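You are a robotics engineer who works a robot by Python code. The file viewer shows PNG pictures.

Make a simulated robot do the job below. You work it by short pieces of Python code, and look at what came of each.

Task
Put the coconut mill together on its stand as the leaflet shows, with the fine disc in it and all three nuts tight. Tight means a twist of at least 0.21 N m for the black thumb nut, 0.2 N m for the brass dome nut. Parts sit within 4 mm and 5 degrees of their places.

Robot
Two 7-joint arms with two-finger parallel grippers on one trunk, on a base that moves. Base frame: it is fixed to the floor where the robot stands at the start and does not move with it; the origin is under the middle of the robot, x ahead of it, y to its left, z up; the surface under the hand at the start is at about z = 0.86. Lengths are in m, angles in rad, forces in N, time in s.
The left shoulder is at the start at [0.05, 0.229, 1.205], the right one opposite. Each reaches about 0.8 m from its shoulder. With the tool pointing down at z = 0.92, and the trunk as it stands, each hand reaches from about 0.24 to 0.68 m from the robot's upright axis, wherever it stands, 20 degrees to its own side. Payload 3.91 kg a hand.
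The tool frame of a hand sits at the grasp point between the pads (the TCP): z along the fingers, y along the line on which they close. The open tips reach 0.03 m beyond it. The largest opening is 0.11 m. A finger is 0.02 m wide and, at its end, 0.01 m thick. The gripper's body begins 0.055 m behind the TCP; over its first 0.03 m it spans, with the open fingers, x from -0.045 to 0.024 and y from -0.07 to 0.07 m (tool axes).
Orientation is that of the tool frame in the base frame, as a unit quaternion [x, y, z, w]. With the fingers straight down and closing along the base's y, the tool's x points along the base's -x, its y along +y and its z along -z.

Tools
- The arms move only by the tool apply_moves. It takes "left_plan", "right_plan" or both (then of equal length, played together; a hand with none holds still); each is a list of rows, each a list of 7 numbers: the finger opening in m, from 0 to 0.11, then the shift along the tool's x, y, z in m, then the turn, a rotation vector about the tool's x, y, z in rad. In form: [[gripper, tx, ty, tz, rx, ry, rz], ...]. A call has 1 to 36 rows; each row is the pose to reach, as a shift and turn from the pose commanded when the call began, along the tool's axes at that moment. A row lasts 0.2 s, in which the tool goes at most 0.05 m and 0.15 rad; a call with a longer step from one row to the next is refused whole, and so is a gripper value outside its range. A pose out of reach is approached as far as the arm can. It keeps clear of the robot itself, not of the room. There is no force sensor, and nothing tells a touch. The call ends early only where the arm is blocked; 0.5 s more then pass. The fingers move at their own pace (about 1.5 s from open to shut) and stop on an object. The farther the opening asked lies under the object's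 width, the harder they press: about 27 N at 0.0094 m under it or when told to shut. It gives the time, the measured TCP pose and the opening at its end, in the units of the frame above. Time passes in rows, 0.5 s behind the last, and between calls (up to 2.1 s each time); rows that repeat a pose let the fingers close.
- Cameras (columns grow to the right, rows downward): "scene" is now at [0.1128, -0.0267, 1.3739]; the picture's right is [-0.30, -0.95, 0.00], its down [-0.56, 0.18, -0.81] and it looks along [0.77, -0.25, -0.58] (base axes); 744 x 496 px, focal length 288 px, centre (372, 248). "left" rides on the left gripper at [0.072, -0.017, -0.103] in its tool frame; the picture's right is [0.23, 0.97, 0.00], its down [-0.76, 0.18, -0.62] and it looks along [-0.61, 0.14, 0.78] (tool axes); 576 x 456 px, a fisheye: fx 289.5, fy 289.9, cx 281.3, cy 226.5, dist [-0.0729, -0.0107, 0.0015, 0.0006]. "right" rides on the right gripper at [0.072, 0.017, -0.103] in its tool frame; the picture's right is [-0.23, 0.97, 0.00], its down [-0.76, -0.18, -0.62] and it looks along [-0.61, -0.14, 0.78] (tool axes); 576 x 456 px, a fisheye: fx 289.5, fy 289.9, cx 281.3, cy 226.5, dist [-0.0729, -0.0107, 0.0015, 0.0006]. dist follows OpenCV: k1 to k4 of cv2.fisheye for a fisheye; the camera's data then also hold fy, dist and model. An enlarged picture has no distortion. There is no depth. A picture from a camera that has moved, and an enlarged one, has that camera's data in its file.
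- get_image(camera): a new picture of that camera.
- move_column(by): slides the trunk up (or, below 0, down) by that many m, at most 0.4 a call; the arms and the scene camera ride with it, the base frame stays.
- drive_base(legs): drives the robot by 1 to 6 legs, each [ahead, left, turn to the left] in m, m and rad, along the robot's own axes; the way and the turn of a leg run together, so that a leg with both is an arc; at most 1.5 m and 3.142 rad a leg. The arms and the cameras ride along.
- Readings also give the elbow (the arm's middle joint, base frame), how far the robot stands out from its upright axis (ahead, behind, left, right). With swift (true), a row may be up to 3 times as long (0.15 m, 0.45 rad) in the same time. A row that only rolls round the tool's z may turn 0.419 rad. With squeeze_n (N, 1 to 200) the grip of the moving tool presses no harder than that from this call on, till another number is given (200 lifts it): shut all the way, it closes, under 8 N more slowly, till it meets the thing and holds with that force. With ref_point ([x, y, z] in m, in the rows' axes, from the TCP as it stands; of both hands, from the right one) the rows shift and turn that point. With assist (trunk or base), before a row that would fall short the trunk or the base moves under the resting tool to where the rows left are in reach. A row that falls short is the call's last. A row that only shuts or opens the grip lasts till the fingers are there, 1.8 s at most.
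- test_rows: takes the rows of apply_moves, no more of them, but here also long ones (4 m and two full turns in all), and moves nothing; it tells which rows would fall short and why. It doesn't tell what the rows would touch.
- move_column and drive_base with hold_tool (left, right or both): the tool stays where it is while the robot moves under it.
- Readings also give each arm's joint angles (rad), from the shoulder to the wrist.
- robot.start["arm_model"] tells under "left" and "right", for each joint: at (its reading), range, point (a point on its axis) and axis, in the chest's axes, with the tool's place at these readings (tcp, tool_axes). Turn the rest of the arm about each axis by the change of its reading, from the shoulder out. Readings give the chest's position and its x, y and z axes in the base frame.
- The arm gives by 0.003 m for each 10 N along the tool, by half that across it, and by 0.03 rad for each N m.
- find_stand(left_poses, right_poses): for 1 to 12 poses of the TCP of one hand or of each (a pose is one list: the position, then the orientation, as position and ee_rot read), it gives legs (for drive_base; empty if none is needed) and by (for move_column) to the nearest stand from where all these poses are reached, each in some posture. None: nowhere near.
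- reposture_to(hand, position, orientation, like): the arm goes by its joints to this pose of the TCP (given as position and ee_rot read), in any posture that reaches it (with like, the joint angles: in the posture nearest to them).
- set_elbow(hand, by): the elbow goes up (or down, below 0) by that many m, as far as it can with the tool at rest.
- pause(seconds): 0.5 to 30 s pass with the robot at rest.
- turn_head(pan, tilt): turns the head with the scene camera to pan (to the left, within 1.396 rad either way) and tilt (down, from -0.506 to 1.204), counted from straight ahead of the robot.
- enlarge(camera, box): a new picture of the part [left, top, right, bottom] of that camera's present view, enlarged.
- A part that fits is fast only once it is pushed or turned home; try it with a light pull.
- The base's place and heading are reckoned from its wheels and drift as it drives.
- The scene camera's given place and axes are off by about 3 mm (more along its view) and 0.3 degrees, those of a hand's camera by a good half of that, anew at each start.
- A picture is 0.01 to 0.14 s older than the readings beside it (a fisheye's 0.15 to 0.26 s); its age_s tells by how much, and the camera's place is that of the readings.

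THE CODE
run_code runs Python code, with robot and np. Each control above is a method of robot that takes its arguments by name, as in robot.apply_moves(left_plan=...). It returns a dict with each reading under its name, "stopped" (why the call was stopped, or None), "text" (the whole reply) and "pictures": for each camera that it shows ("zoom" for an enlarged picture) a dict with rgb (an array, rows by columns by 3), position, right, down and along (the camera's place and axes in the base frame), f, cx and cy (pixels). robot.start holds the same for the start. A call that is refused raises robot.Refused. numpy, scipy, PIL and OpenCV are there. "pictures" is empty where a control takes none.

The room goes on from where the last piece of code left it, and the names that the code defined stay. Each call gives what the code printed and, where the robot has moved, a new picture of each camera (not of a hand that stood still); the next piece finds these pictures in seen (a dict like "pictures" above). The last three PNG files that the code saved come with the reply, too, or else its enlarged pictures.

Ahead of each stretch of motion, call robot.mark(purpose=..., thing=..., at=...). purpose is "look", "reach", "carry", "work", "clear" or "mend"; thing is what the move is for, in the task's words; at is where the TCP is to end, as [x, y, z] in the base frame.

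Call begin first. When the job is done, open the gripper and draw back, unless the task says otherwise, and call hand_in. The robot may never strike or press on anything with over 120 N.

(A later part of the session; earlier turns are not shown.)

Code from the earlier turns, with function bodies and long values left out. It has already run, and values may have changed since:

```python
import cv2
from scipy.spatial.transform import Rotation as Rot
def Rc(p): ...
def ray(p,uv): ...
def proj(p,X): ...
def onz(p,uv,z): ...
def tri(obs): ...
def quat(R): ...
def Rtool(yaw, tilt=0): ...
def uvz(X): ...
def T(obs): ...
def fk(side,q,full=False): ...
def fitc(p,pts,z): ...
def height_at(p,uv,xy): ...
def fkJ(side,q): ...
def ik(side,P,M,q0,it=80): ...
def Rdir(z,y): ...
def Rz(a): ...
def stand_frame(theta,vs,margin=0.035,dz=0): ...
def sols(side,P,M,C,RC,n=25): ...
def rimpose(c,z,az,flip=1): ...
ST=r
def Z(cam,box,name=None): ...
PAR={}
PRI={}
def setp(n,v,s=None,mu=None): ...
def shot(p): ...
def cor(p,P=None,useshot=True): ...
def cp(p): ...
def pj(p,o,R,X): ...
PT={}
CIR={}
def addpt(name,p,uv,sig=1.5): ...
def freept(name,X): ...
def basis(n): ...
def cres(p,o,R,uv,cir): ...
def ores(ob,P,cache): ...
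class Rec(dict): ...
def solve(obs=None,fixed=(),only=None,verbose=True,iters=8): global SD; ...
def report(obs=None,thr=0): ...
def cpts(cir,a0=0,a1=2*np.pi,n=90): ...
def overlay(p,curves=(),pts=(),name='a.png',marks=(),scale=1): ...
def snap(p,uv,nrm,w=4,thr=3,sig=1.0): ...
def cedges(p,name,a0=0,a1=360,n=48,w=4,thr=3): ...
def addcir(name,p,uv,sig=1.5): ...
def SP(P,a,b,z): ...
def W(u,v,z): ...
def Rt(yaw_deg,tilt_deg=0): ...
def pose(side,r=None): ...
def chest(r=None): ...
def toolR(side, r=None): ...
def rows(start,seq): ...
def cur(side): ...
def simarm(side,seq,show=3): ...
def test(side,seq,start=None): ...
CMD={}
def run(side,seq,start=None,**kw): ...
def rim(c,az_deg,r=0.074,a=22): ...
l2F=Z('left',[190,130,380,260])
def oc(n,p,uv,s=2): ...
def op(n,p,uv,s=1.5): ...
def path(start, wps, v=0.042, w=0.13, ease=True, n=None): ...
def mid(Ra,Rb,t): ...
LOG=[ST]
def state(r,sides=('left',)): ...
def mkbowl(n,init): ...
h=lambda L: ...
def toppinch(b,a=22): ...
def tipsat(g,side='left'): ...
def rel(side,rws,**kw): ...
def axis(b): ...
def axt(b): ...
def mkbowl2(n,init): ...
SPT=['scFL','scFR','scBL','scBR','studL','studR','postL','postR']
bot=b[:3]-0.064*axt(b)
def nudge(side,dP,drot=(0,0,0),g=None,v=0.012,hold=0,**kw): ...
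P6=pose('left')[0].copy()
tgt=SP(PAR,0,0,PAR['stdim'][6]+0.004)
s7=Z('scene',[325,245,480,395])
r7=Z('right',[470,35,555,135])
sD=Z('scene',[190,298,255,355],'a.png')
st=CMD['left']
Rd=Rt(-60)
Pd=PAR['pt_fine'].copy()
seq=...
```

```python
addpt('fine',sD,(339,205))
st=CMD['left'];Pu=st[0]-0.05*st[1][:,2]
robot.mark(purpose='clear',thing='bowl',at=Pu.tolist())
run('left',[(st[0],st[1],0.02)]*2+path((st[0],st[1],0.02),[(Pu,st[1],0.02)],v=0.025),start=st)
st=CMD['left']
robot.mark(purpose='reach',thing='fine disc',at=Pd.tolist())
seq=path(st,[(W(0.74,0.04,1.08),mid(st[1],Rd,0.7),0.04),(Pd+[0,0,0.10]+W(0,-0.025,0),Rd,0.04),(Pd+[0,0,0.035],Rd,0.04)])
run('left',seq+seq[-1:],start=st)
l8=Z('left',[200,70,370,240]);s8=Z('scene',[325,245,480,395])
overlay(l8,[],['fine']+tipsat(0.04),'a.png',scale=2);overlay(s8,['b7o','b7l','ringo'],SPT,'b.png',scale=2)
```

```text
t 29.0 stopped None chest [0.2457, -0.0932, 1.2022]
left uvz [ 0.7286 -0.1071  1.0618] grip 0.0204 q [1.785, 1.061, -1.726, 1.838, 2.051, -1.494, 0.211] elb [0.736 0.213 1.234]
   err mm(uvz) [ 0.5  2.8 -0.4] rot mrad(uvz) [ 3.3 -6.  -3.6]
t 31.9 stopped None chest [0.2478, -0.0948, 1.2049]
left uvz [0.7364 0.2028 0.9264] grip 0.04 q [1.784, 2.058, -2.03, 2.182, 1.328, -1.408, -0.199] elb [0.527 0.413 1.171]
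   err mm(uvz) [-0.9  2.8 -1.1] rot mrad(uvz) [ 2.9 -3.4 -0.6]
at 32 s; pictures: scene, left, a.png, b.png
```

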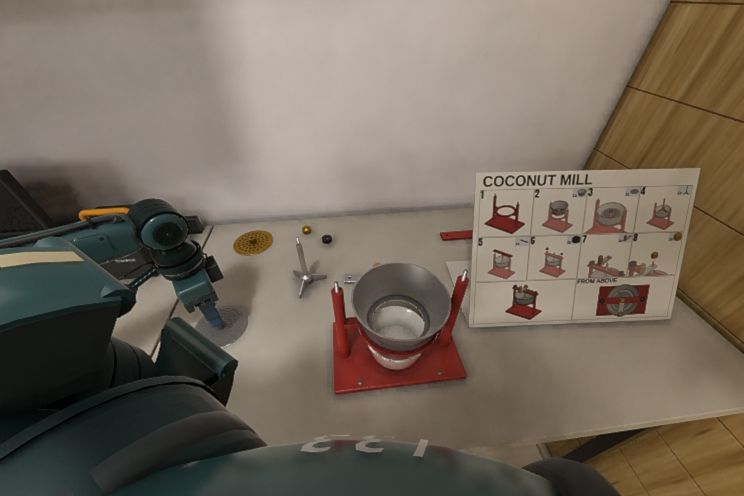

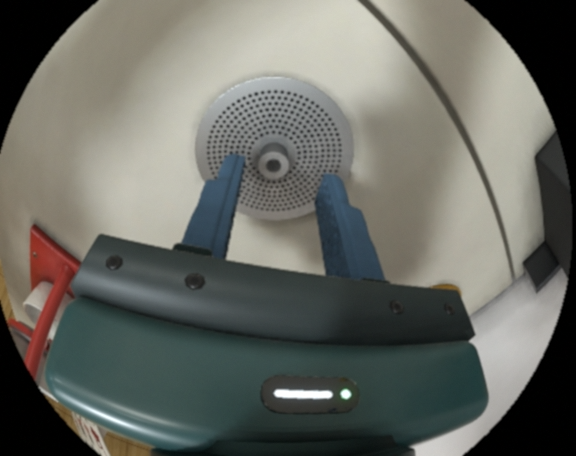

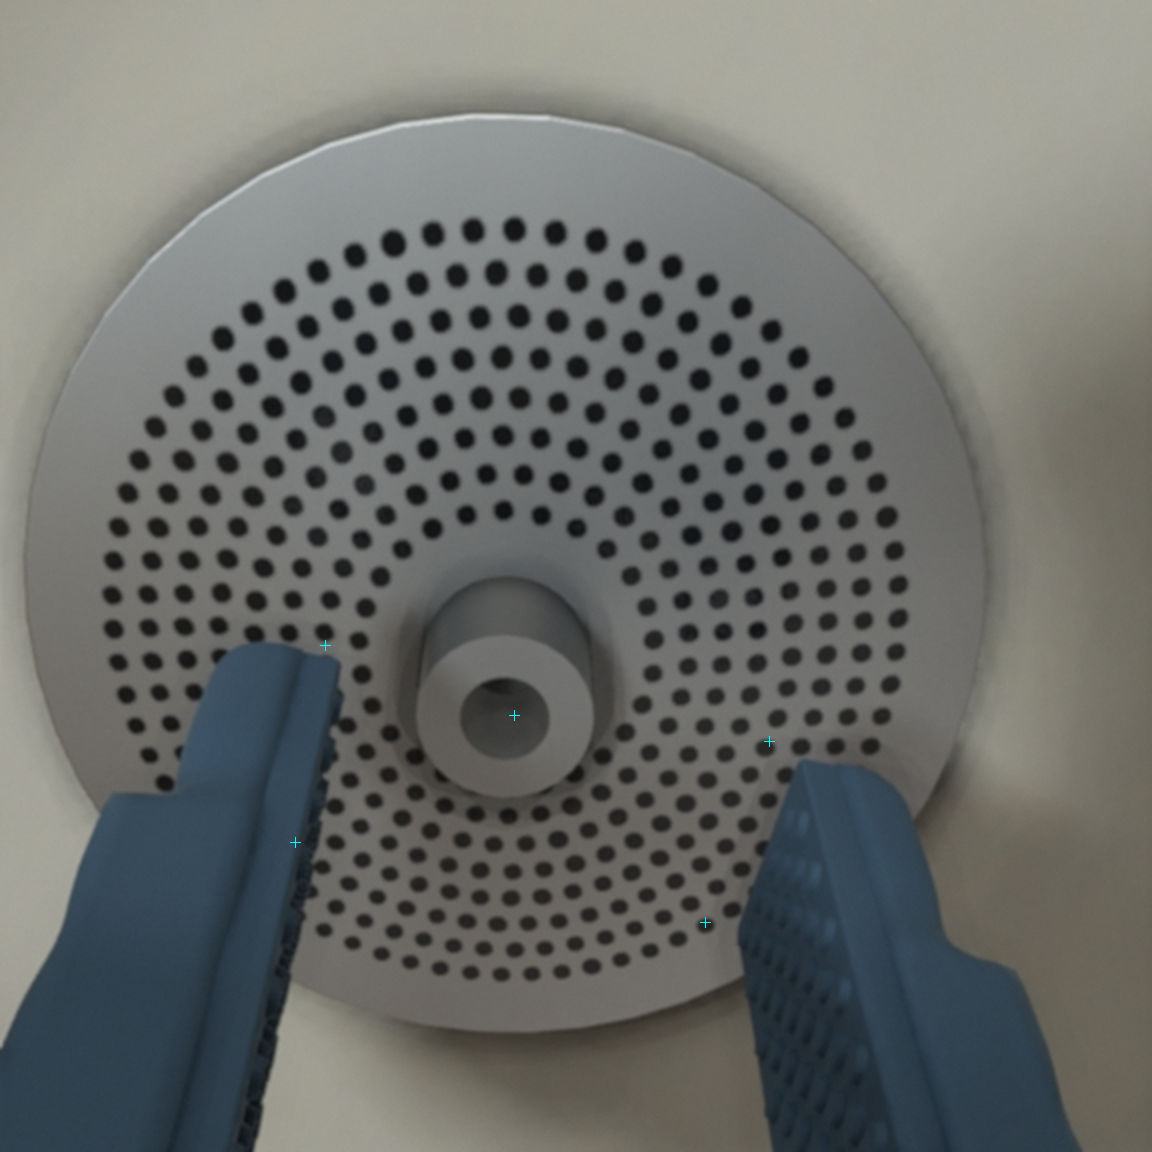

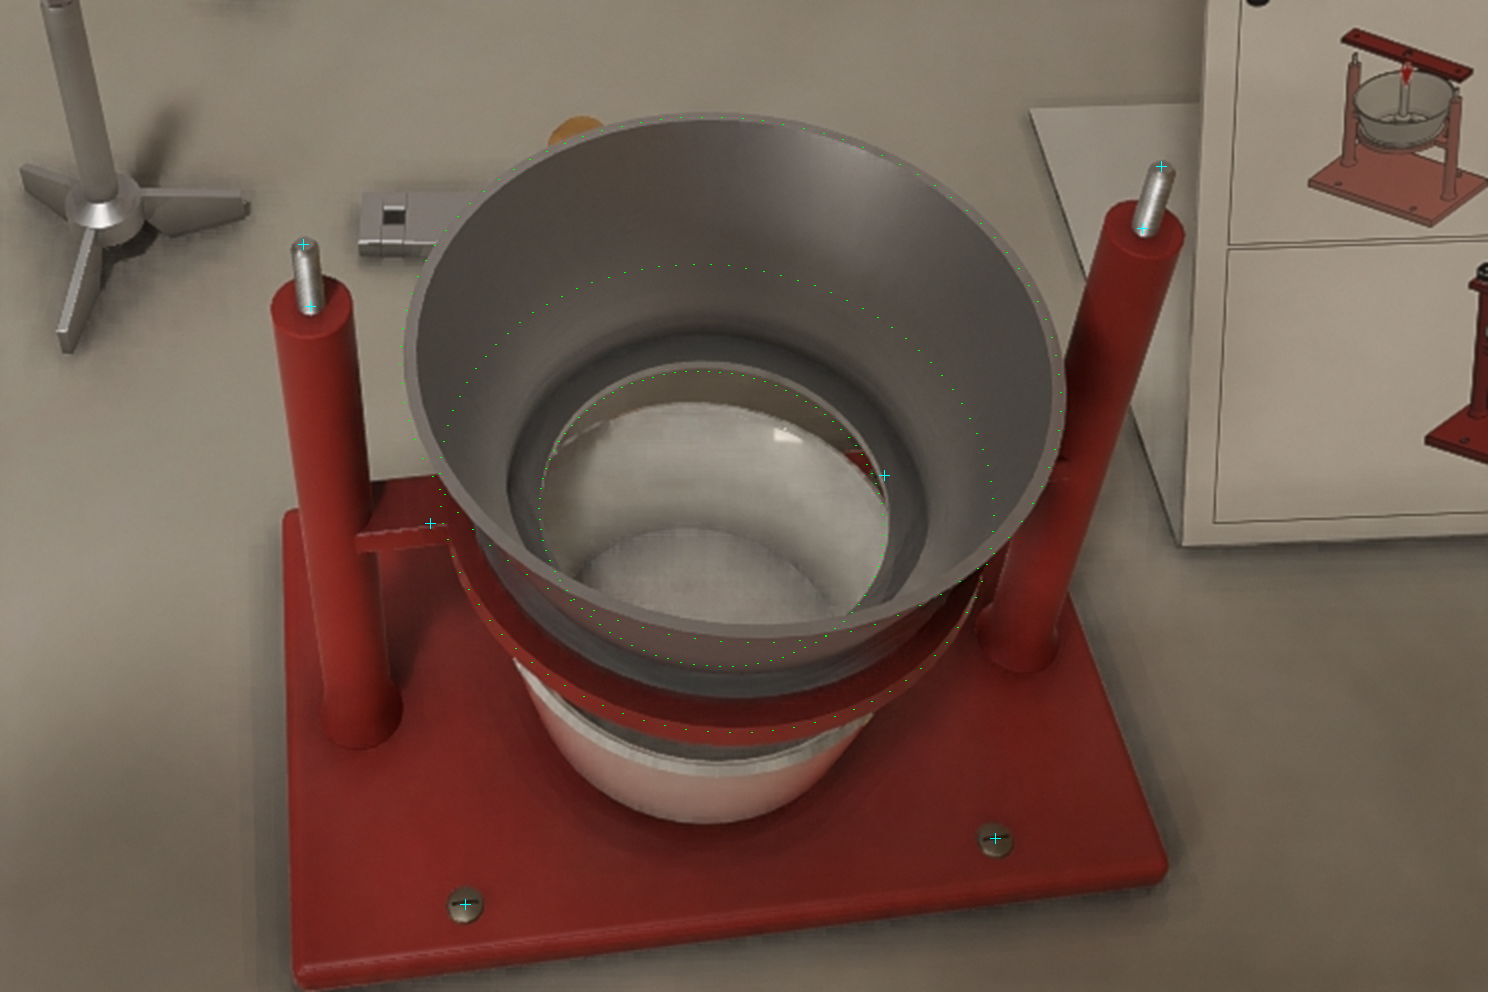

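```python
def mount(side):
    s=1 if side=='left' else -1
    al=np.array([-0.6058,s*0.1419,0.7829]);al/=np.linalg.norm(al);ri=np.array([s*0.1419,0.6058,0]);ri/=np.linalg.norm(ri)
    return np.array([0.072,-s*0.01687,-0.103]),np.array([ri,np.cross(al,ri),al]).T
print(mount('left'),mount('right'))
setp('shot_tool',np.zeros(6),1e-6)
def tp(p):
    if '_tp' not in p:
        o,R=mount(p['cam']);q={k:v for k,v in p.items() if not k.startswith('_') and k!='base'}
        q.update(position=o,right=R[:,0],down=R[:,1],along=R[:,2],_R=R,_k='shot_tool');p['_tp']=q
    return p['_tp']
def toolpose(p,P=None):
    o,R=cor(p,P);o2,R2=cor(tp(p),P);Rt_=R@R2.T;return o-Rt_@o2,Rt_
setp('fing',[0.0095,0.0008,0.0297],np.array([.0006,.001,.0004]))
def addfing(p,g,sx,sy,uv,sig=1.5):
    n='f_%.4f_%d_%d'%(g,sx,sy);PT[n]=lambda P:np.array([sx*P['fing'][0],sy*(g/2+P['fing'][1]),P['fing'][2]]);addpt(n,tp(p),uv,sig)
addfing(l8,0.04,1,-1,h((341,658)));addfing(l8,0.04,1,1,h((801,759)));addfing(l8,0.04,-1,1,h((738,938)),2)
addfing(l2F,0.04,1,-1,h((350,375)));addfing(l2F,0.04,1,1,h((797,472)));addfing(l2F,0.04,-1,1,h((735,645)),2)
setp('ddim',[0.0503,0.0145,0.009,0.0045,0.0405])
def mkdisc(n,cen):
    CIR[n+'o']=lambda P:(cen(P)-[0,0,P['ddim'][1]],P['ddim'][0]);CIR[n+'h']=lambda P:(cen(P)+0,P['ddim'][2]);CIR[n+'b']=lambda P:(cen(P)+0,P['ddim'][3]);CIR[n+'d']=lambda P:(cen(P)-[0,0,P['ddim'][1]],P['ddim'][4])
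mkdisc('d0',lambda P:P['pt_fine'])
addpt('fine',l8,h((505,718)))
addcir('d0h',l8,h([(417,715),(505,634),(593,715),(505,798),(443,657),(568,657)]));addcir('d0b',l8,h([(460,718),(505,677),(550,718),(505,759)]))
addcir('d0d',l8,h([(514,229),(355,255),(222,338),(139,460),(112,594),(136,725),(324,930),(501,974),(678,939),(870,746),(899,585),(862,451),(771,330),(635,251)]),1)
addcir('d0o',l8,h([(25,560),(75,365),(200,217),(390,127),(620,131),(800,222),(935,375),(986,570),(945,770),(680,1003),(520,1032),(340,1000)]),2)
addcir('d0h',sD,[(297,222),(350,171),(381,190),(330,239)]);addcir('d0d',sD,[(430,92),(554,182),(284,408),(162,304),(214,193),(470,340)],1.5)
solve(iters=10); report(thr=1.7)
Pt,Rt_=toolpose(l8);print('tool true',Pt,'read',pose('left')[0]);print('hub in tool',Rt_.T@(PAR['pt_fine']-Pt))
print({k:uvz(PAR[k]) for k in PAR if k.startswith('pt_')})
```

```text
(array([ 0.072 , -0.0169, -0.103 ]), array([[ 0.2281, -0.7622, -0.6058],
       [ 0.9736,  0.1785,  0.1419],
       [ 0.    , -0.6222,  0.7829]])) (array([ 0.072 ,  0.0169, -0.103 ]), array([[-0.2281, -0.7622, -0.6058],
       [ 0.9736, -0.1785, -0.1419],
       [ 0.    , -0.6222,  0.7829]]))
cost 113.6
cam_scene [-0.0027  0.001   0.0002 -0.0058 -0.0019 -0.002 ] +- [1.  1.  1.  1.4 1.5 1.4]
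cam_left [-0.0002 -0.0008 -0.0011 -0.0026 -0.0001  0.0011] +- [0.2 0.4 0.9 1.6 1.4 1.6]
cam_right [ 0.0001 -0.001  -0.0008 -0.0009  0.0024 -0.0016] +- [1.  1.  1.2 1.7 1.6 1.7]
base0 [ 0.0002  0.0042 -0.0104] +- [1.  1.3 1.8]
stand [ 0.5896 -0.2876 -0.2489] +- [0.4 0.5 2.2]
stdim [0.0941 0.0701 0.0572 0.8701 1.0426 1.0626 0.9645 0.0687 0.0566] +- [0.2 0.2 0.2 0.9 0.8 0.8 0.8 0.3 0.2]
bowl [ 0.9113 -0.4331  0.9226] +- [0.7 0.6 0.9]
bdim [0.0759 0.0729 0.0631 0.0489 0.0571 0.064 ] +- [0.2 0.2 0.3 0.4 2.2 1.9]
b3 [ 0.9564 -0.3879  0.9345  3.0034  0.3966] +- [0.9 0.7 1.  6.3 5.9]
ledge [0.0438 0.0655] +- [0.2 0.5]
b6 [ 0.5914 -0.2843  1.0588  0.      0.0058] +- [0.5 0.6 0.8 3.9 3.8]
postr [0.0089] +- [0.1]
fing [0.0099 0.001  0.0295] +- [0.2 0.2 0.4]
ddim [0.0515 0.0148 0.0091 0.0046 0.0424] +- [0.2 0.3 0.1 0.2 0.2]
p postR right 832 n 2 rms px 2.67 [-1.   3.6]
c ledge left 516 n 10 rms px 2.28 mean -0.72
c ringi scene 893 n 5 rms px 2.51 mean -2.00
c b6o scene 893 n 8 rms px 1.73 mean 0.99
tool true [0.766  0.0208 0.9253] read [0.7635 0.0204 0.9264]
hub in tool [-0.0023 -0.0043  0.0495]
{'pt_sq': array([ 0.83  , -0.0658,  0.8652]), 'pt_nut1': array([ 0.9761, -0.0154,  0.873 ]), 'pt_fine': array([0.7363, 0.1997, 0.8758]), 'pt_rtip': array([0.8317, 0.0323, 0.9954]), 'pt_barL': array([ 0.9545, -0.3437,  0.8645])}
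at 32 s; pictures: none, as the robot has not moved
```

```python
P,R=pose('left');print('cam in tool by readings',R.T@(l8['position']-P),Rot.from_matrix(mount('left')[1].T@R.T@Rc(l8)).as_rotvec()); print('shot',PAR[l8['_k']])
for r_ in LOG:
    C,RC=chest(r_);p,m=fk('left',r_['left_joint angles']);Pr,Rr=pose('left',r_)
    print(r_['time_s'],'fk-read',((C+RC@p-Pr)*1000).round(1),(Rot.from_matrix(RC@m@Rr.T).as_rotvec()*1000).round(1),'chest',C,(Rot.from_matrix(RC).as_rotvec()*1000).round(1),'right',r_['right_position'],r_['robot x, y, heading'])
s8d=Z('scene',[165,255,255,355]);overlay(s8d,['d0o'],[Pt+Rt_@np.array([x,s*0.021,0.0295]) for x in(-.01,.01) for s in(-1,1)],'a.png',scale=2)
```

```text
cam in tool by readings [ 0.0718 -0.0142 -0.1019] [-0.0011 -0.0009 -0.0002]
shot [-0.     -0.0001  0.      0.0001  0.      0.    ]
9.8 fk-read [ 2.3 -0.8 -0.6] [ 0.4 -1.1 -0.9] chest [ 0.2475 -0.0946  1.2051] [  -0.    -0.3 -924.3] right [0.2409, -0.5742, 1.2088] [0.2482, -0.0958, -0.921]
13.9 fk-read [0.4 0.1 2.5] [-0.  -2.1 -0.1] chest [ 0.2471 -0.0943  1.2046] [   0.     0.  -924.3] right [0.2412, -0.5757, 1.2081] [0.2482, -0.0958, -0.921]
16.1 fk-read [0.2 0.9 0.9] [ 2.2  1.3 -0.4] chest [ 0.2471 -0.0943  1.2046] [   0.     0.  -924.3] right [0.2411, -0.5756, 1.208] [0.2482, -0.0958, -0.921]
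17.3 fk-read [ 0.4 -0.1  0.4] [ 1.8  1.5 -0.5] chest [ 0.2471 -0.0943  1.2046] [   0.     0.  -924.3] right [0.2411, -0.5756, 1.208] [0.2482, -0.0958, -0.921]
18.3 fk-read [ 0.3 -0.3  0.6] [-2.6  1.8 -0.9] chest [ 0.2472 -0.0944  1.2046] [  -0.     0.1 -924.3] right [0.2412, -0.5757, 1.208] [0.2482, -0.0958, -0.921]
19.1 fk-read [ 0.1 -0.3  0.6] [-2.6  1.8 -0.9] chest [ 0.2472 -0.0944  1.2046] [  -0.     0.2 -924.3] right [0.2413, -0.5757, 1.208] [0.2482, -0.0958, -0.921]
21.8 fk-read [ 0.1 -0.1  1. ] [-2.2 -0.3 -1.3] chest [ 0.2469 -0.0951  1.206 ] [  -0.     0.2 -924.3] right [0.2413, -0.5757, 1.208] [0.2482, -0.0958, -0.921]
24.8 fk-read [-0.5  0.2  0.4] [-1.4  0.3  0.3] chest [ 0.2464 -0.0948  1.205 ] [  -0.     0.2 -924.3] right [0.2413, -0.5757, 1.208] [0.2482, -0.0958, -0.921]
26.0 fk-read [-0.7 -0.4 -0.7] [ 0.6 -0.3  0.5] chest [ 0.2463 -0.0948  1.205 ] [  -0.     0.1 -924.3] right [0.2412, -0.5757, 1.2079] [0.2482, -0.0958, -0.921]
27.3 fk-read [ 0.4  0.6 -0.2] [1.4 1.2 1.9] chest [ 0.2459 -0.0945  1.2052] [  -0.    -0.4 -924.3] right [0.2408, -0.5755, 1.208] [0.2482, -0.0958, -0.921]
29.0 fk-read [-2.3  1.8  0.1] [ 1.2  2.6 -1.9] chest [ 0.2457 -0.0932  1.2022] [   0.     0.  -924.3] right [0.2412, -0.5757, 1.2081] [0.2482, -0.0958, -0.921]
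31.9 fk-read [ 2.  -0.6 -0.4] [-1.4  0.  -0.6] chest [ 0.2478 -0.0948  1.2049] [   0.     0.  -924.3] right [0.2412, -0.5757, 1.2082] [0.2482, -0.0958, -0.921]
at 32 s; pictures: a.png
```

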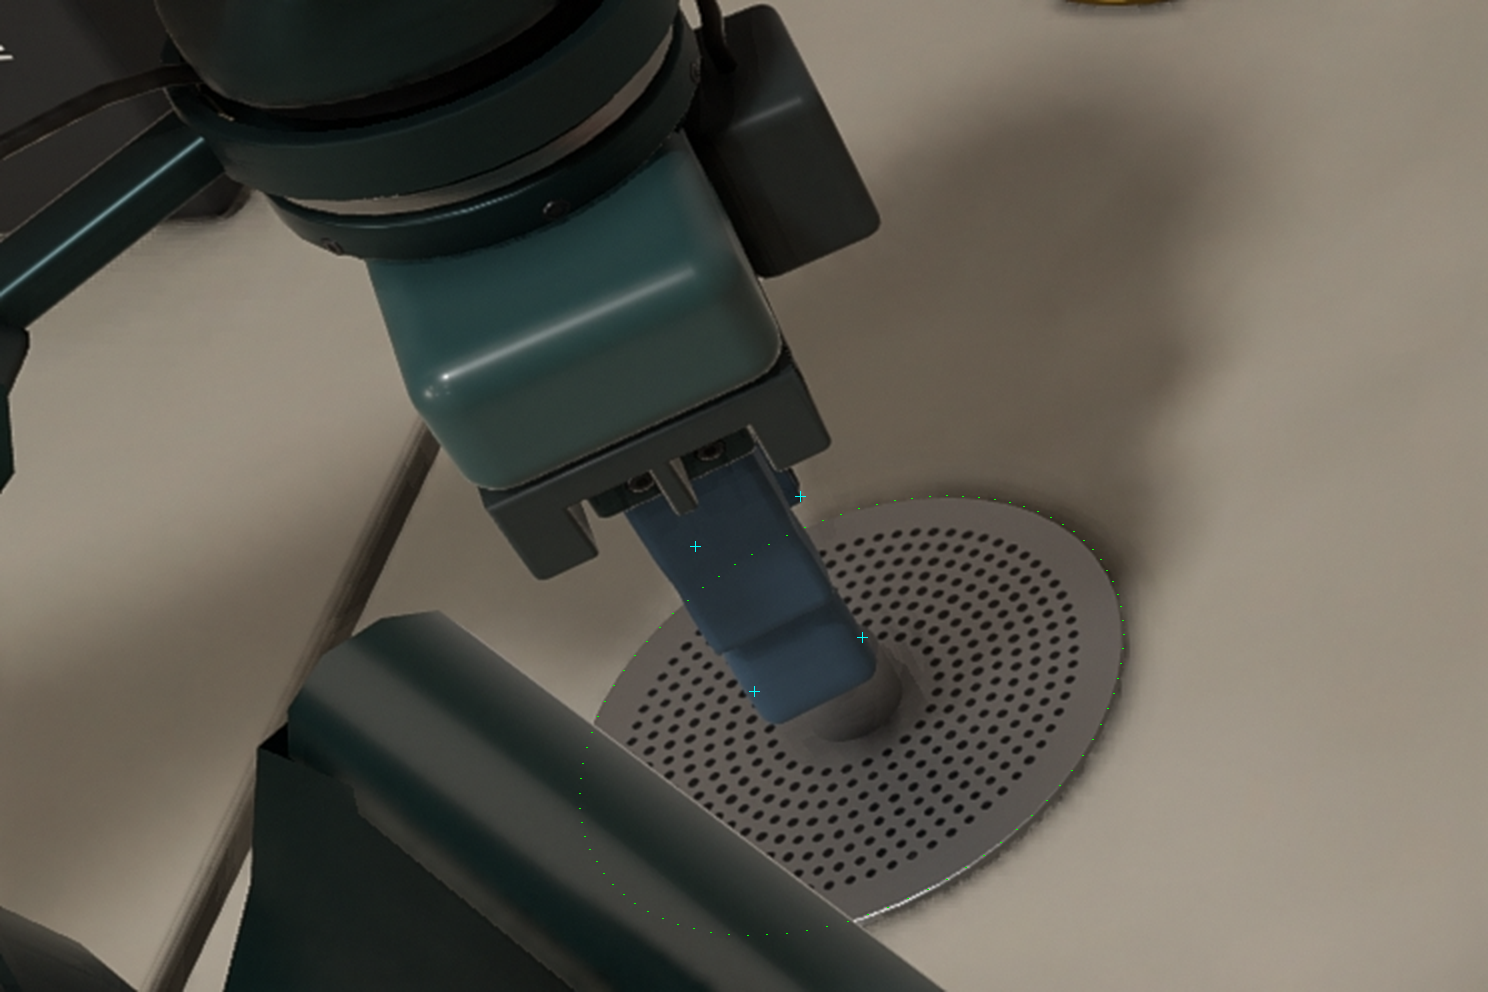

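```python
for k in PAR:
    if k.startswith('shot_') and np.abs(PAR[k]).max()>0: print(k[:32],(PAR[k]*1000).round(2))
def cpose(side):
    p=robot.get_image(camera=side)['pictures'][side];o,Rm=mount(side);R=Rc(p)@Rm.T;return p['position']-R@o,R
POSE={}
def pose(side,r=None):
    if r is not None: return np.array(r[side+'_position']),Rot.from_quat(r[side+'_ee_rot']).as_matrix()
    if POSE.get(side,(None,))[0]!=ST['time_s']: POSE[side]=(ST['time_s'],cpose(side))
    return POSE[side][1]
print(pose('left')[0])
Pd=PAR['pt_fine'].copy();Pd[2]=PAR['pt_fine'][2]-PAR['ddim'][1]+0.002+0.03
seq=path(cur('left'),[(Pd+[0,0,0.012],Rd,0.03),(Pd,Rd,0.03)],v=0.012)
run('left',seq+seq[-1:])
```

```text
shot_scene_0.3428,-0.1486,1.3657 [-0.1  -0.01 -0.04  0.08 -0.24  0.01]
shot_left_0.4122,-0.3203,1.3849, [-0.    0.24 -0.09 -0.66  0.42  0.38]
shot_right_0.2117,-0.5085,1.3129 [-0.07 -0.13 -0.01  0.22 -0.08 -0.28]
shot_scene_0.1128,-0.0267,1.3739 [ 0.03  0.09 -0.05 -0.74  0.27  0.14]
shot_right_0.3079,-0.2783,1.3119 [ 0.03  0.15 -0.04 -0.54  0.19  0.13]
shot_left_0.8370,-0.3126,1.0899, [ 0.05 -0.03  0.1   0.04  0.22 -0.25]
shot_scene_0.3428,-0.1485,1.3670 [-0.04  0.01  0.01 -0.08 -0.33 -0.01]
shot_scene_0.3429,-0.1486,1.3643 [-0.02 -0.03  0.1   0.23 -0.21 -0.11]
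shot_left_0.8500,-0.3062,1.0899, [-0.1   0.04 -0.1  -0.01 -0.36 -0.17]
shot_scene_0.3430,-0.1487,1.3658 [ 0.02  0.03 -0.05 -0.28  0.05 -0.32]
shot_left_0.6802,-0.2025,1.1621, [-0.05  0.11  0.08 -0.43 -0.47  0.31]
shot_right_0.2118,-0.5086,1.3129 [ 0.04 -0.07  0.04  0.18  0.26 -0.1 ]
shot_scene_0.3425,-0.1484,1.3660 [ 0.05 -0.08  0.04  0.44  0.35  0.18]
shot_left_0.7295,0.0852,1.0283,0 [-0.   -0.05  0.03  0.12  0.03  0.03]
shot_tool [ 0. -0. -0.  0.  0. -0.]
[0.766  0.0208 0.9254]
t 33.3 stopped None chest [0.2478, -0.0948, 1.205]
left uvz [0.7375 0.1972 0.8957] grip 0.0307 q [1.756, 2.007, -2.129, 2.152, 1.278, -1.293, -0.157] elb [0.54  0.406 1.172]
   err mm(uvz) [ 1.1 -2.6  2.6] rot mrad(uvz) [ 3.2 -4.7 -0.8]
at 33 s; pictures: scene, left
```

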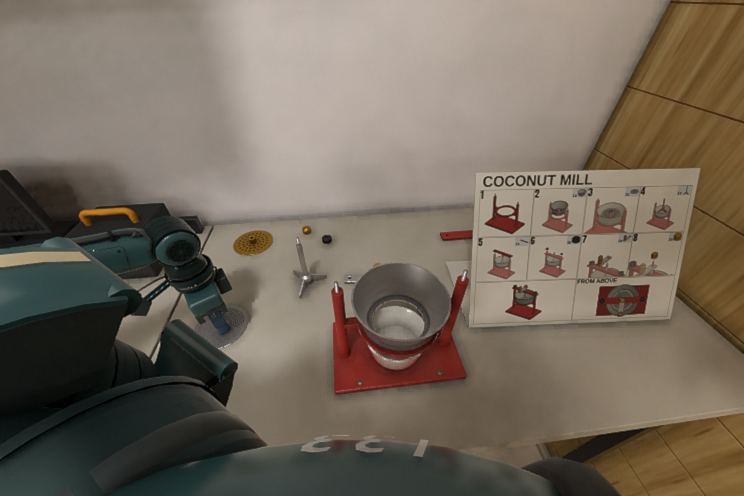

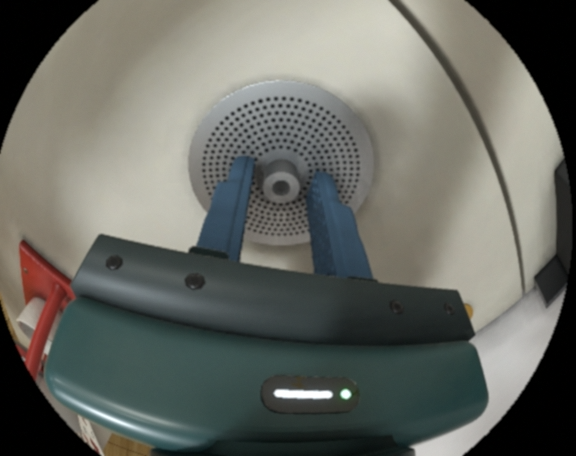

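```python
l9=Z('left',[200,80,370,250]);overlay(l9,['d0h','d0d','d0o'],['fine']+tipsat(0.032),'a.png',scale=2)
print(pose('left')[0],ST['left_position'],CMD['left'][0])
C,RC=chest(LOG[2]);C=np.array([0.2468,-0.0946,1.205])
for r_ in LOG[-2:]: print(C+RC@fk('left',r_['left_joint angles'])[0])
```

```text
[0.7632 0.0147 0.8957] [0.7619, 0.0154, 0.8958] [0.7627 0.0175 0.893 ]
[0.7645 0.02   0.9261]
[0.7625 0.0149 0.8956]
at 33 s; pictures: a.png
```

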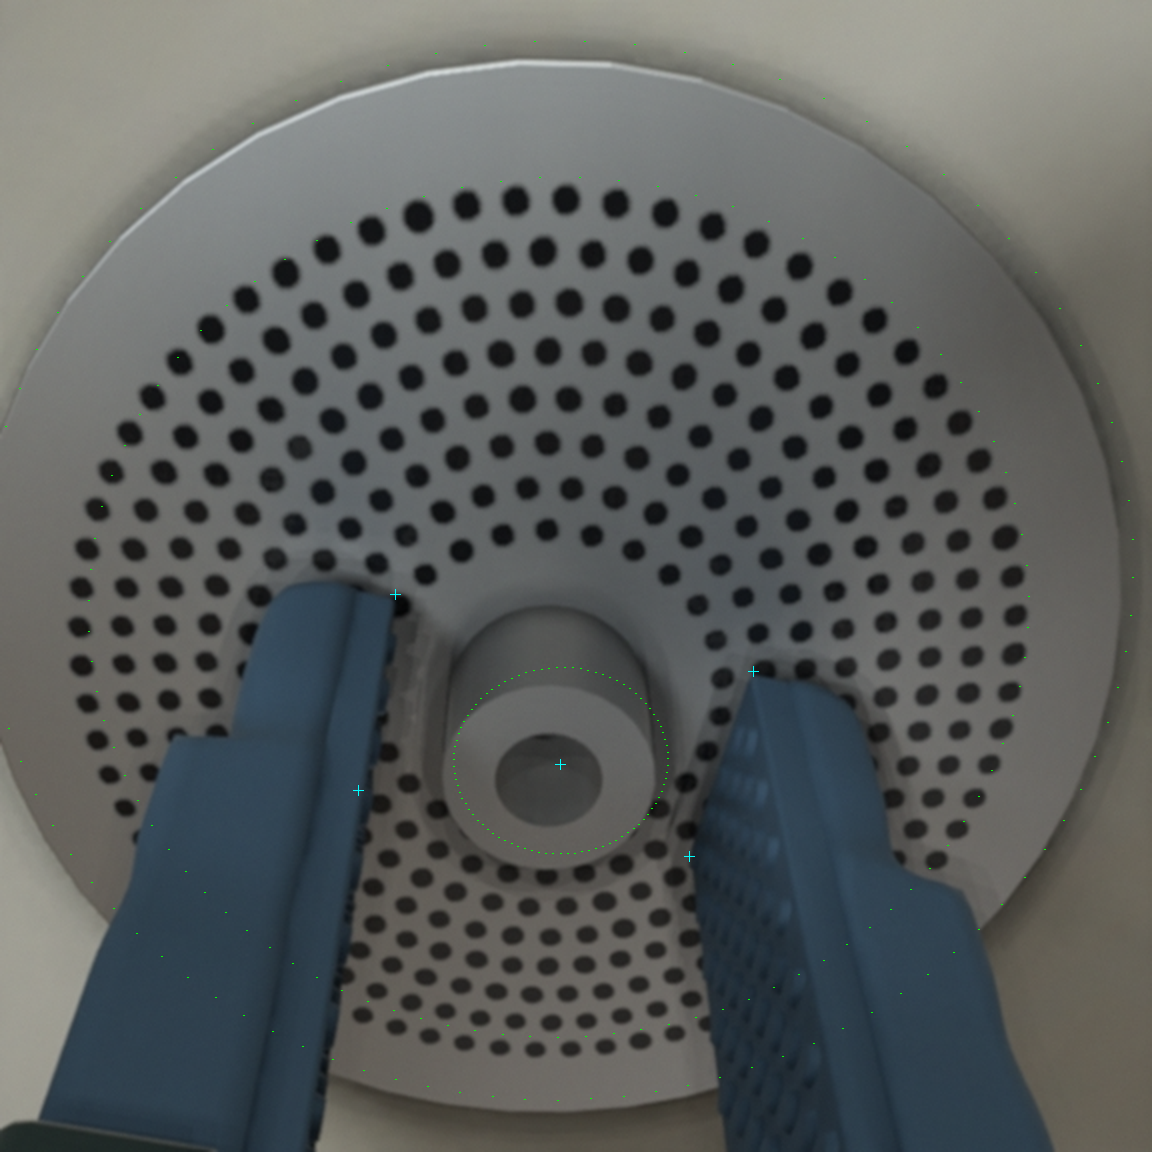

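```python
r=robot.pause(seconds=0.5);state(r)
l9b=Z('left',[200,80,370,250]);overlay(l9b,['d0h','d0d','d0o'],['fine']+tipsat(0.032),'a.png',scale=2)
print(pose('left')[0],ST['left_position'],C+RC@fk('left',r['left_joint angles'])[0])
g1,g2=[cv2.cvtColor(p['rgb'],cv2.COLOR_RGB2GRAY).astype(np.float32)[60:280,100:480] for p in(l9,l9b)]
print(cv2.phaseCorrelate(g1,g2))
```

```text
t 33.8 stopped None chest [0.2478, -0.0948, 1.205]
left uvz [0.7376 0.197  0.8959] grip 0.0307 q [1.756, 2.009, -2.129, 2.152, 1.278, -1.293, -0.157] elb [0.54  0.406 1.172]
   err mm(uvz) [ 1.3 -2.7  2.9] rot mrad(uvz) [ 2.7 -5.3 -1.2]
[0.7633 0.0145 0.8959] [0.762, 0.0152, 0.896] [0.7624 0.0154 0.8956]
((6.352796157387445, -1.7455588681904004), -0.0219185851238392)
at 34 s; pictures: scene, a.png
```

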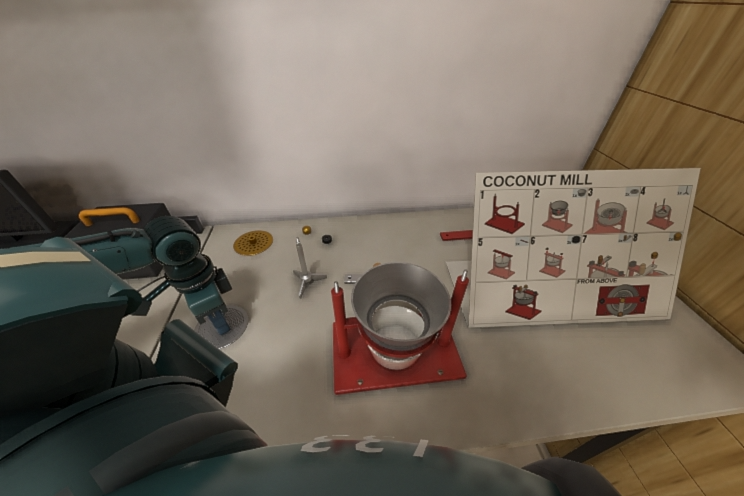

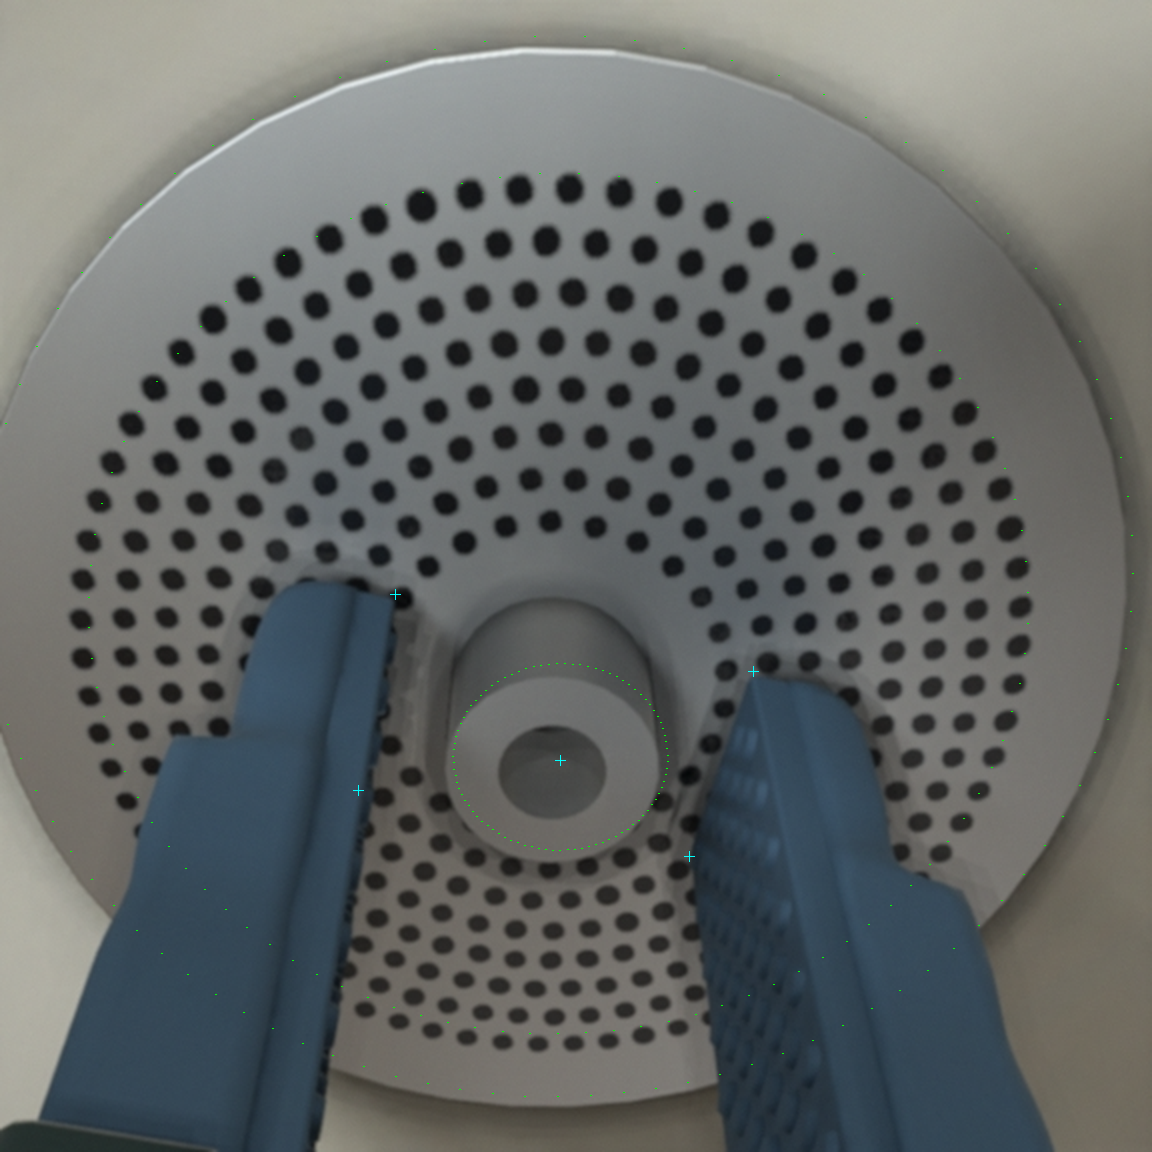

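```python
def shot(p):
    k='shot_%s_%s'%(p['cam'],','.join('%.4f'%x for x in np.r_[p['position'],p['along'],p['right']]))
    if k not in PAR: setp(k,np.zeros(6),np.array([.0009]*3+[.002]*3))
    return k
for k in PRI:
    if k.startswith('shot_') and k!='shot_tool': PRI[k]=(PRI[k][0],np.array([.0009]*3+[.002]*3))
PRI[shot(l9b)]=(np.zeros(6),np.array([.0009]*3+[.002]*3))
addpt('fine',l9b,h((552,772)))
addcir('d0h',l9b,h([(445,770),(552,677),(659,770),(552,862)]))
addcir('d0d',l9b,h([(569,188),(374,220),(213,319),(112,463),(80,619),(127,801),(365,1010),(538,1043),(678,1027),(941,852),(1019,607),(984,451),(879,309),(716,215)]),1)
addfing(l9b,0.03,1,-1,h((394,600)));addfing(l9b,0.03,1,1,h((753,676)))
solve(iters=10,verbose=False)
for k in('cam_left','cam_scene','fing','ddim','stand','stdim'):print(k,PAR[k],SD[k]*1000)
print(PAR[l9b['_k']],PAR[l8['_k']])
Pt,Rt_=toolpose(l9b);print('tool true',Pt,'read',pose('left')[0]);print('hub in tool',Rt_.T@(PAR['pt_fine']-Pt))
```

```text
cam_left [-0.0001 -0.0008 -0.001  -0.0019 -0.0005  0.0008] [0.2676 0.4014 1.1977 1.7276 1.6646 1.7308]
cam_scene [-0.0023  0.0008  0.0007 -0.0059 -0.0022 -0.0022] [1.2712 1.175  1.3645 1.6673 1.8653 1.7177]
fing [0.0099 0.001  0.0296] [0.179  0.1878 0.3869]
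ddim [0.0515 0.0147 0.0091 0.0046 0.0424] [0.2532 0.2201 0.0904 0.1611 0.1803]
stand [ 0.5896 -0.2879 -0.2489] [0.6282 0.7162 2.378 ]
stdim [0.094  0.07   0.0572 0.8703 1.0427 1.0626 0.9646 0.0687 0.0566] [0.2488 0.2246 0.2608 1.2259 1.0939 1.0889 1.1464 0.2776 0.2257]
[ 0.0004 -0.0006 -0.      0.0004  0.0003  0.    ] [-0.0003  0.0003  0.0002 -0.0002 -0.0001  0.0001]
tool true [0.7634 0.0152 0.8956] read [0.7633 0.0145 0.8959]
hub in tool [ 0.0021 -0.0004  0.0196]
at 34 s; pictures: none, as the robot has not moved
```

```python
r=rel('left',[[0.022,0.0018,-0.0003,0.0015,0,0,0]]*2+[[0.013,0.0018,-0.0003,0.0015,0,0,0]]*3)
```

```text
t 35.2 stopped None chest [0.2478, -0.0948, 1.205]
left uvz [0.7371 0.1995 0.894 ] grip 0.0172 q [1.752, 2.011, -2.135, 2.15, 1.274, -1.286, -0.161] elb [0.538 0.406 1.174]
   err mm(uvz) [ 2.  -1.6  2.5] rot mrad(uvz) [ 0.5 -4.6 -0. ]
at 35 s; pictures: scene, left
```

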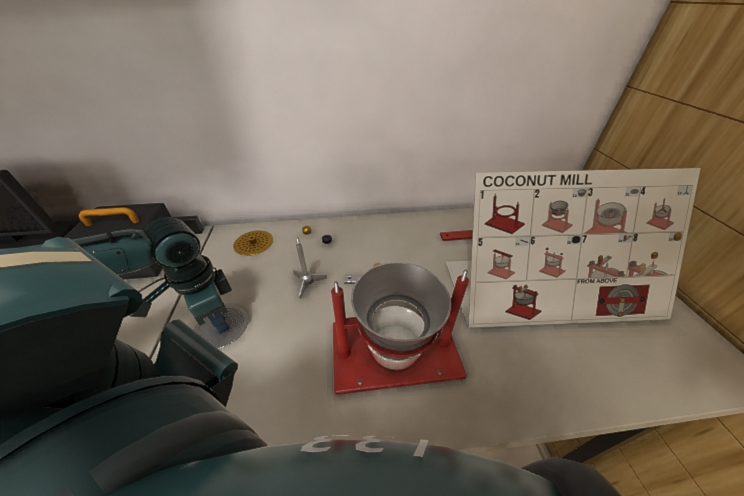

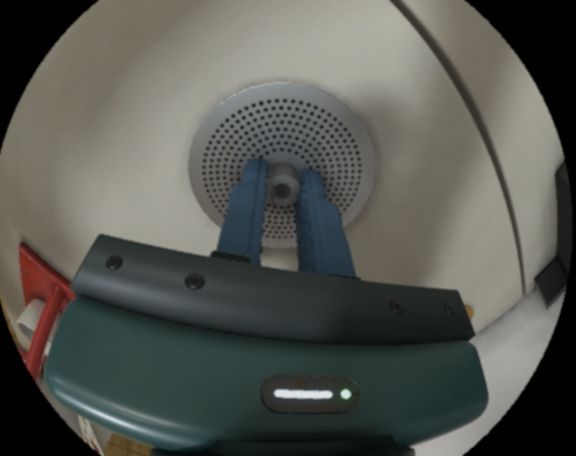

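```python
st=cur('left');Rd2=Rt(-68);g=0.013
CEN=SP(PAR,0,0,0)
seq=path(st,[(st[0]+[0,0,0.05],Rd,g,0.03),(W(0.732,0.11,1.07),Rd,g),(W(0.70,-0.06,1.122),Rd2,g),(CEN+W(0.005,0.006,1.10),Rd2,g),(CEN+[0,0,1.06],Rd2,g,0.03),(CEN+[0,0,1.02],Rd2,g,0.022)])
simarm('left',seq);test('left',seq)
robot.mark(purpose='carry',thing='fine disc',at=(CEN+[0,0,0.99]).tolist())
run('left',seq+seq[-1:]*2)
l10=Z('left',[150,20,410,280]);s10=Z('scene',[325,245,480,395])
def mkdisc2(n,init):
    setp(n,init);c=lambda P,k:P[n][:3]-k*axt(P[n])
    CIR[n+'o']=lambda P:(c(P,P['ddim'][1]),P['ddim'][0],axt(P[n]));CIR[n+'h']=lambda P:(c(P,0),P['ddim'][2],axt(P[n]));CIR[n+'b']=lambda P:(c(P,0),P['ddim'][3],axt(P[n]));CIR[n+'d']=lambda P:(c(P,P['ddim'][1]),P['ddim'][4],axt(P[n]));PT[n]=lambda P:c(P,0)
P,R=pose('left');mkdisc2('d1',[*(P+R@[0,0,0.018]),0,0])
overlay(l10,['d1o','d1d','d1b','b7o','b7i'],SPT,'a.png',scale=2);overlay(s10,['d1o','d1d','b7o'],SPT,'b.png',scale=2)
```

```text
0 [0.737 0.2   0.908] [ 1.76  2.03 -2.08  2.17  1.3  -1.34 -0.17] elb [0.535 0.41  1.173] wr [0.737 0.2   1.098] 
3 [0.736 0.171 1.009] [ 1.83  1.99 -1.78  2.26  1.51 -1.66 -0.09] elb [0.549 0.405 1.173] wr [0.736 0.171 1.199] 
6 [0.729 0.076 1.087] [ 1.93  1.64 -1.64  2.27  1.74 -1.81  0.26] elb [0.642 0.355 1.204] wr [0.729 0.076 1.277] 
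9 [ 0.706 -0.045  1.121] [ 1.95  1.18 -1.61  2.16  1.86 -1.74  0.52] elb [0.721 0.25  1.254] wr [ 0.706 -0.045  1.311] 
12 [ 0.645 -0.134  1.093] [ 1.88  0.84 -1.64  2.14  1.83 -1.59  0.8 ] elb [0.748 0.148 1.272] wr [ 0.645 -0.134  1.283] 
15 [ 0.641 -0.138  1.025] [ 1.76  0.82 -1.74  2.18  1.66 -1.47  0.83] elb [0.754 0.139 1.243] wr [ 0.641 -0.138  1.215] 
16 [ 0.641 -0.138  1.02 ] [ 1.75  0.82 -1.75  2.18  1.64 -1.46  0.84] elb [0.754 0.139 1.241] wr [ 0.641 -0.138  1.21 ] 
17 rows: every row is in reach
t 39.1 stopped None chest [0.246, -0.0957, 1.2045]
left uvz [ 0.6396 -0.1372  1.0199] grip 0.0172 q [1.747, 0.82, -1.751, 2.18, 1.644, -1.461, 0.84] elb [0.75  0.14  1.243]
   err mm(uvz) [-1.8  1.  -0.1] rot mrad(uvz) [-0.2  1.4 -0.9]
at 39 s; pictures: scene, left, a.png, b.png
```

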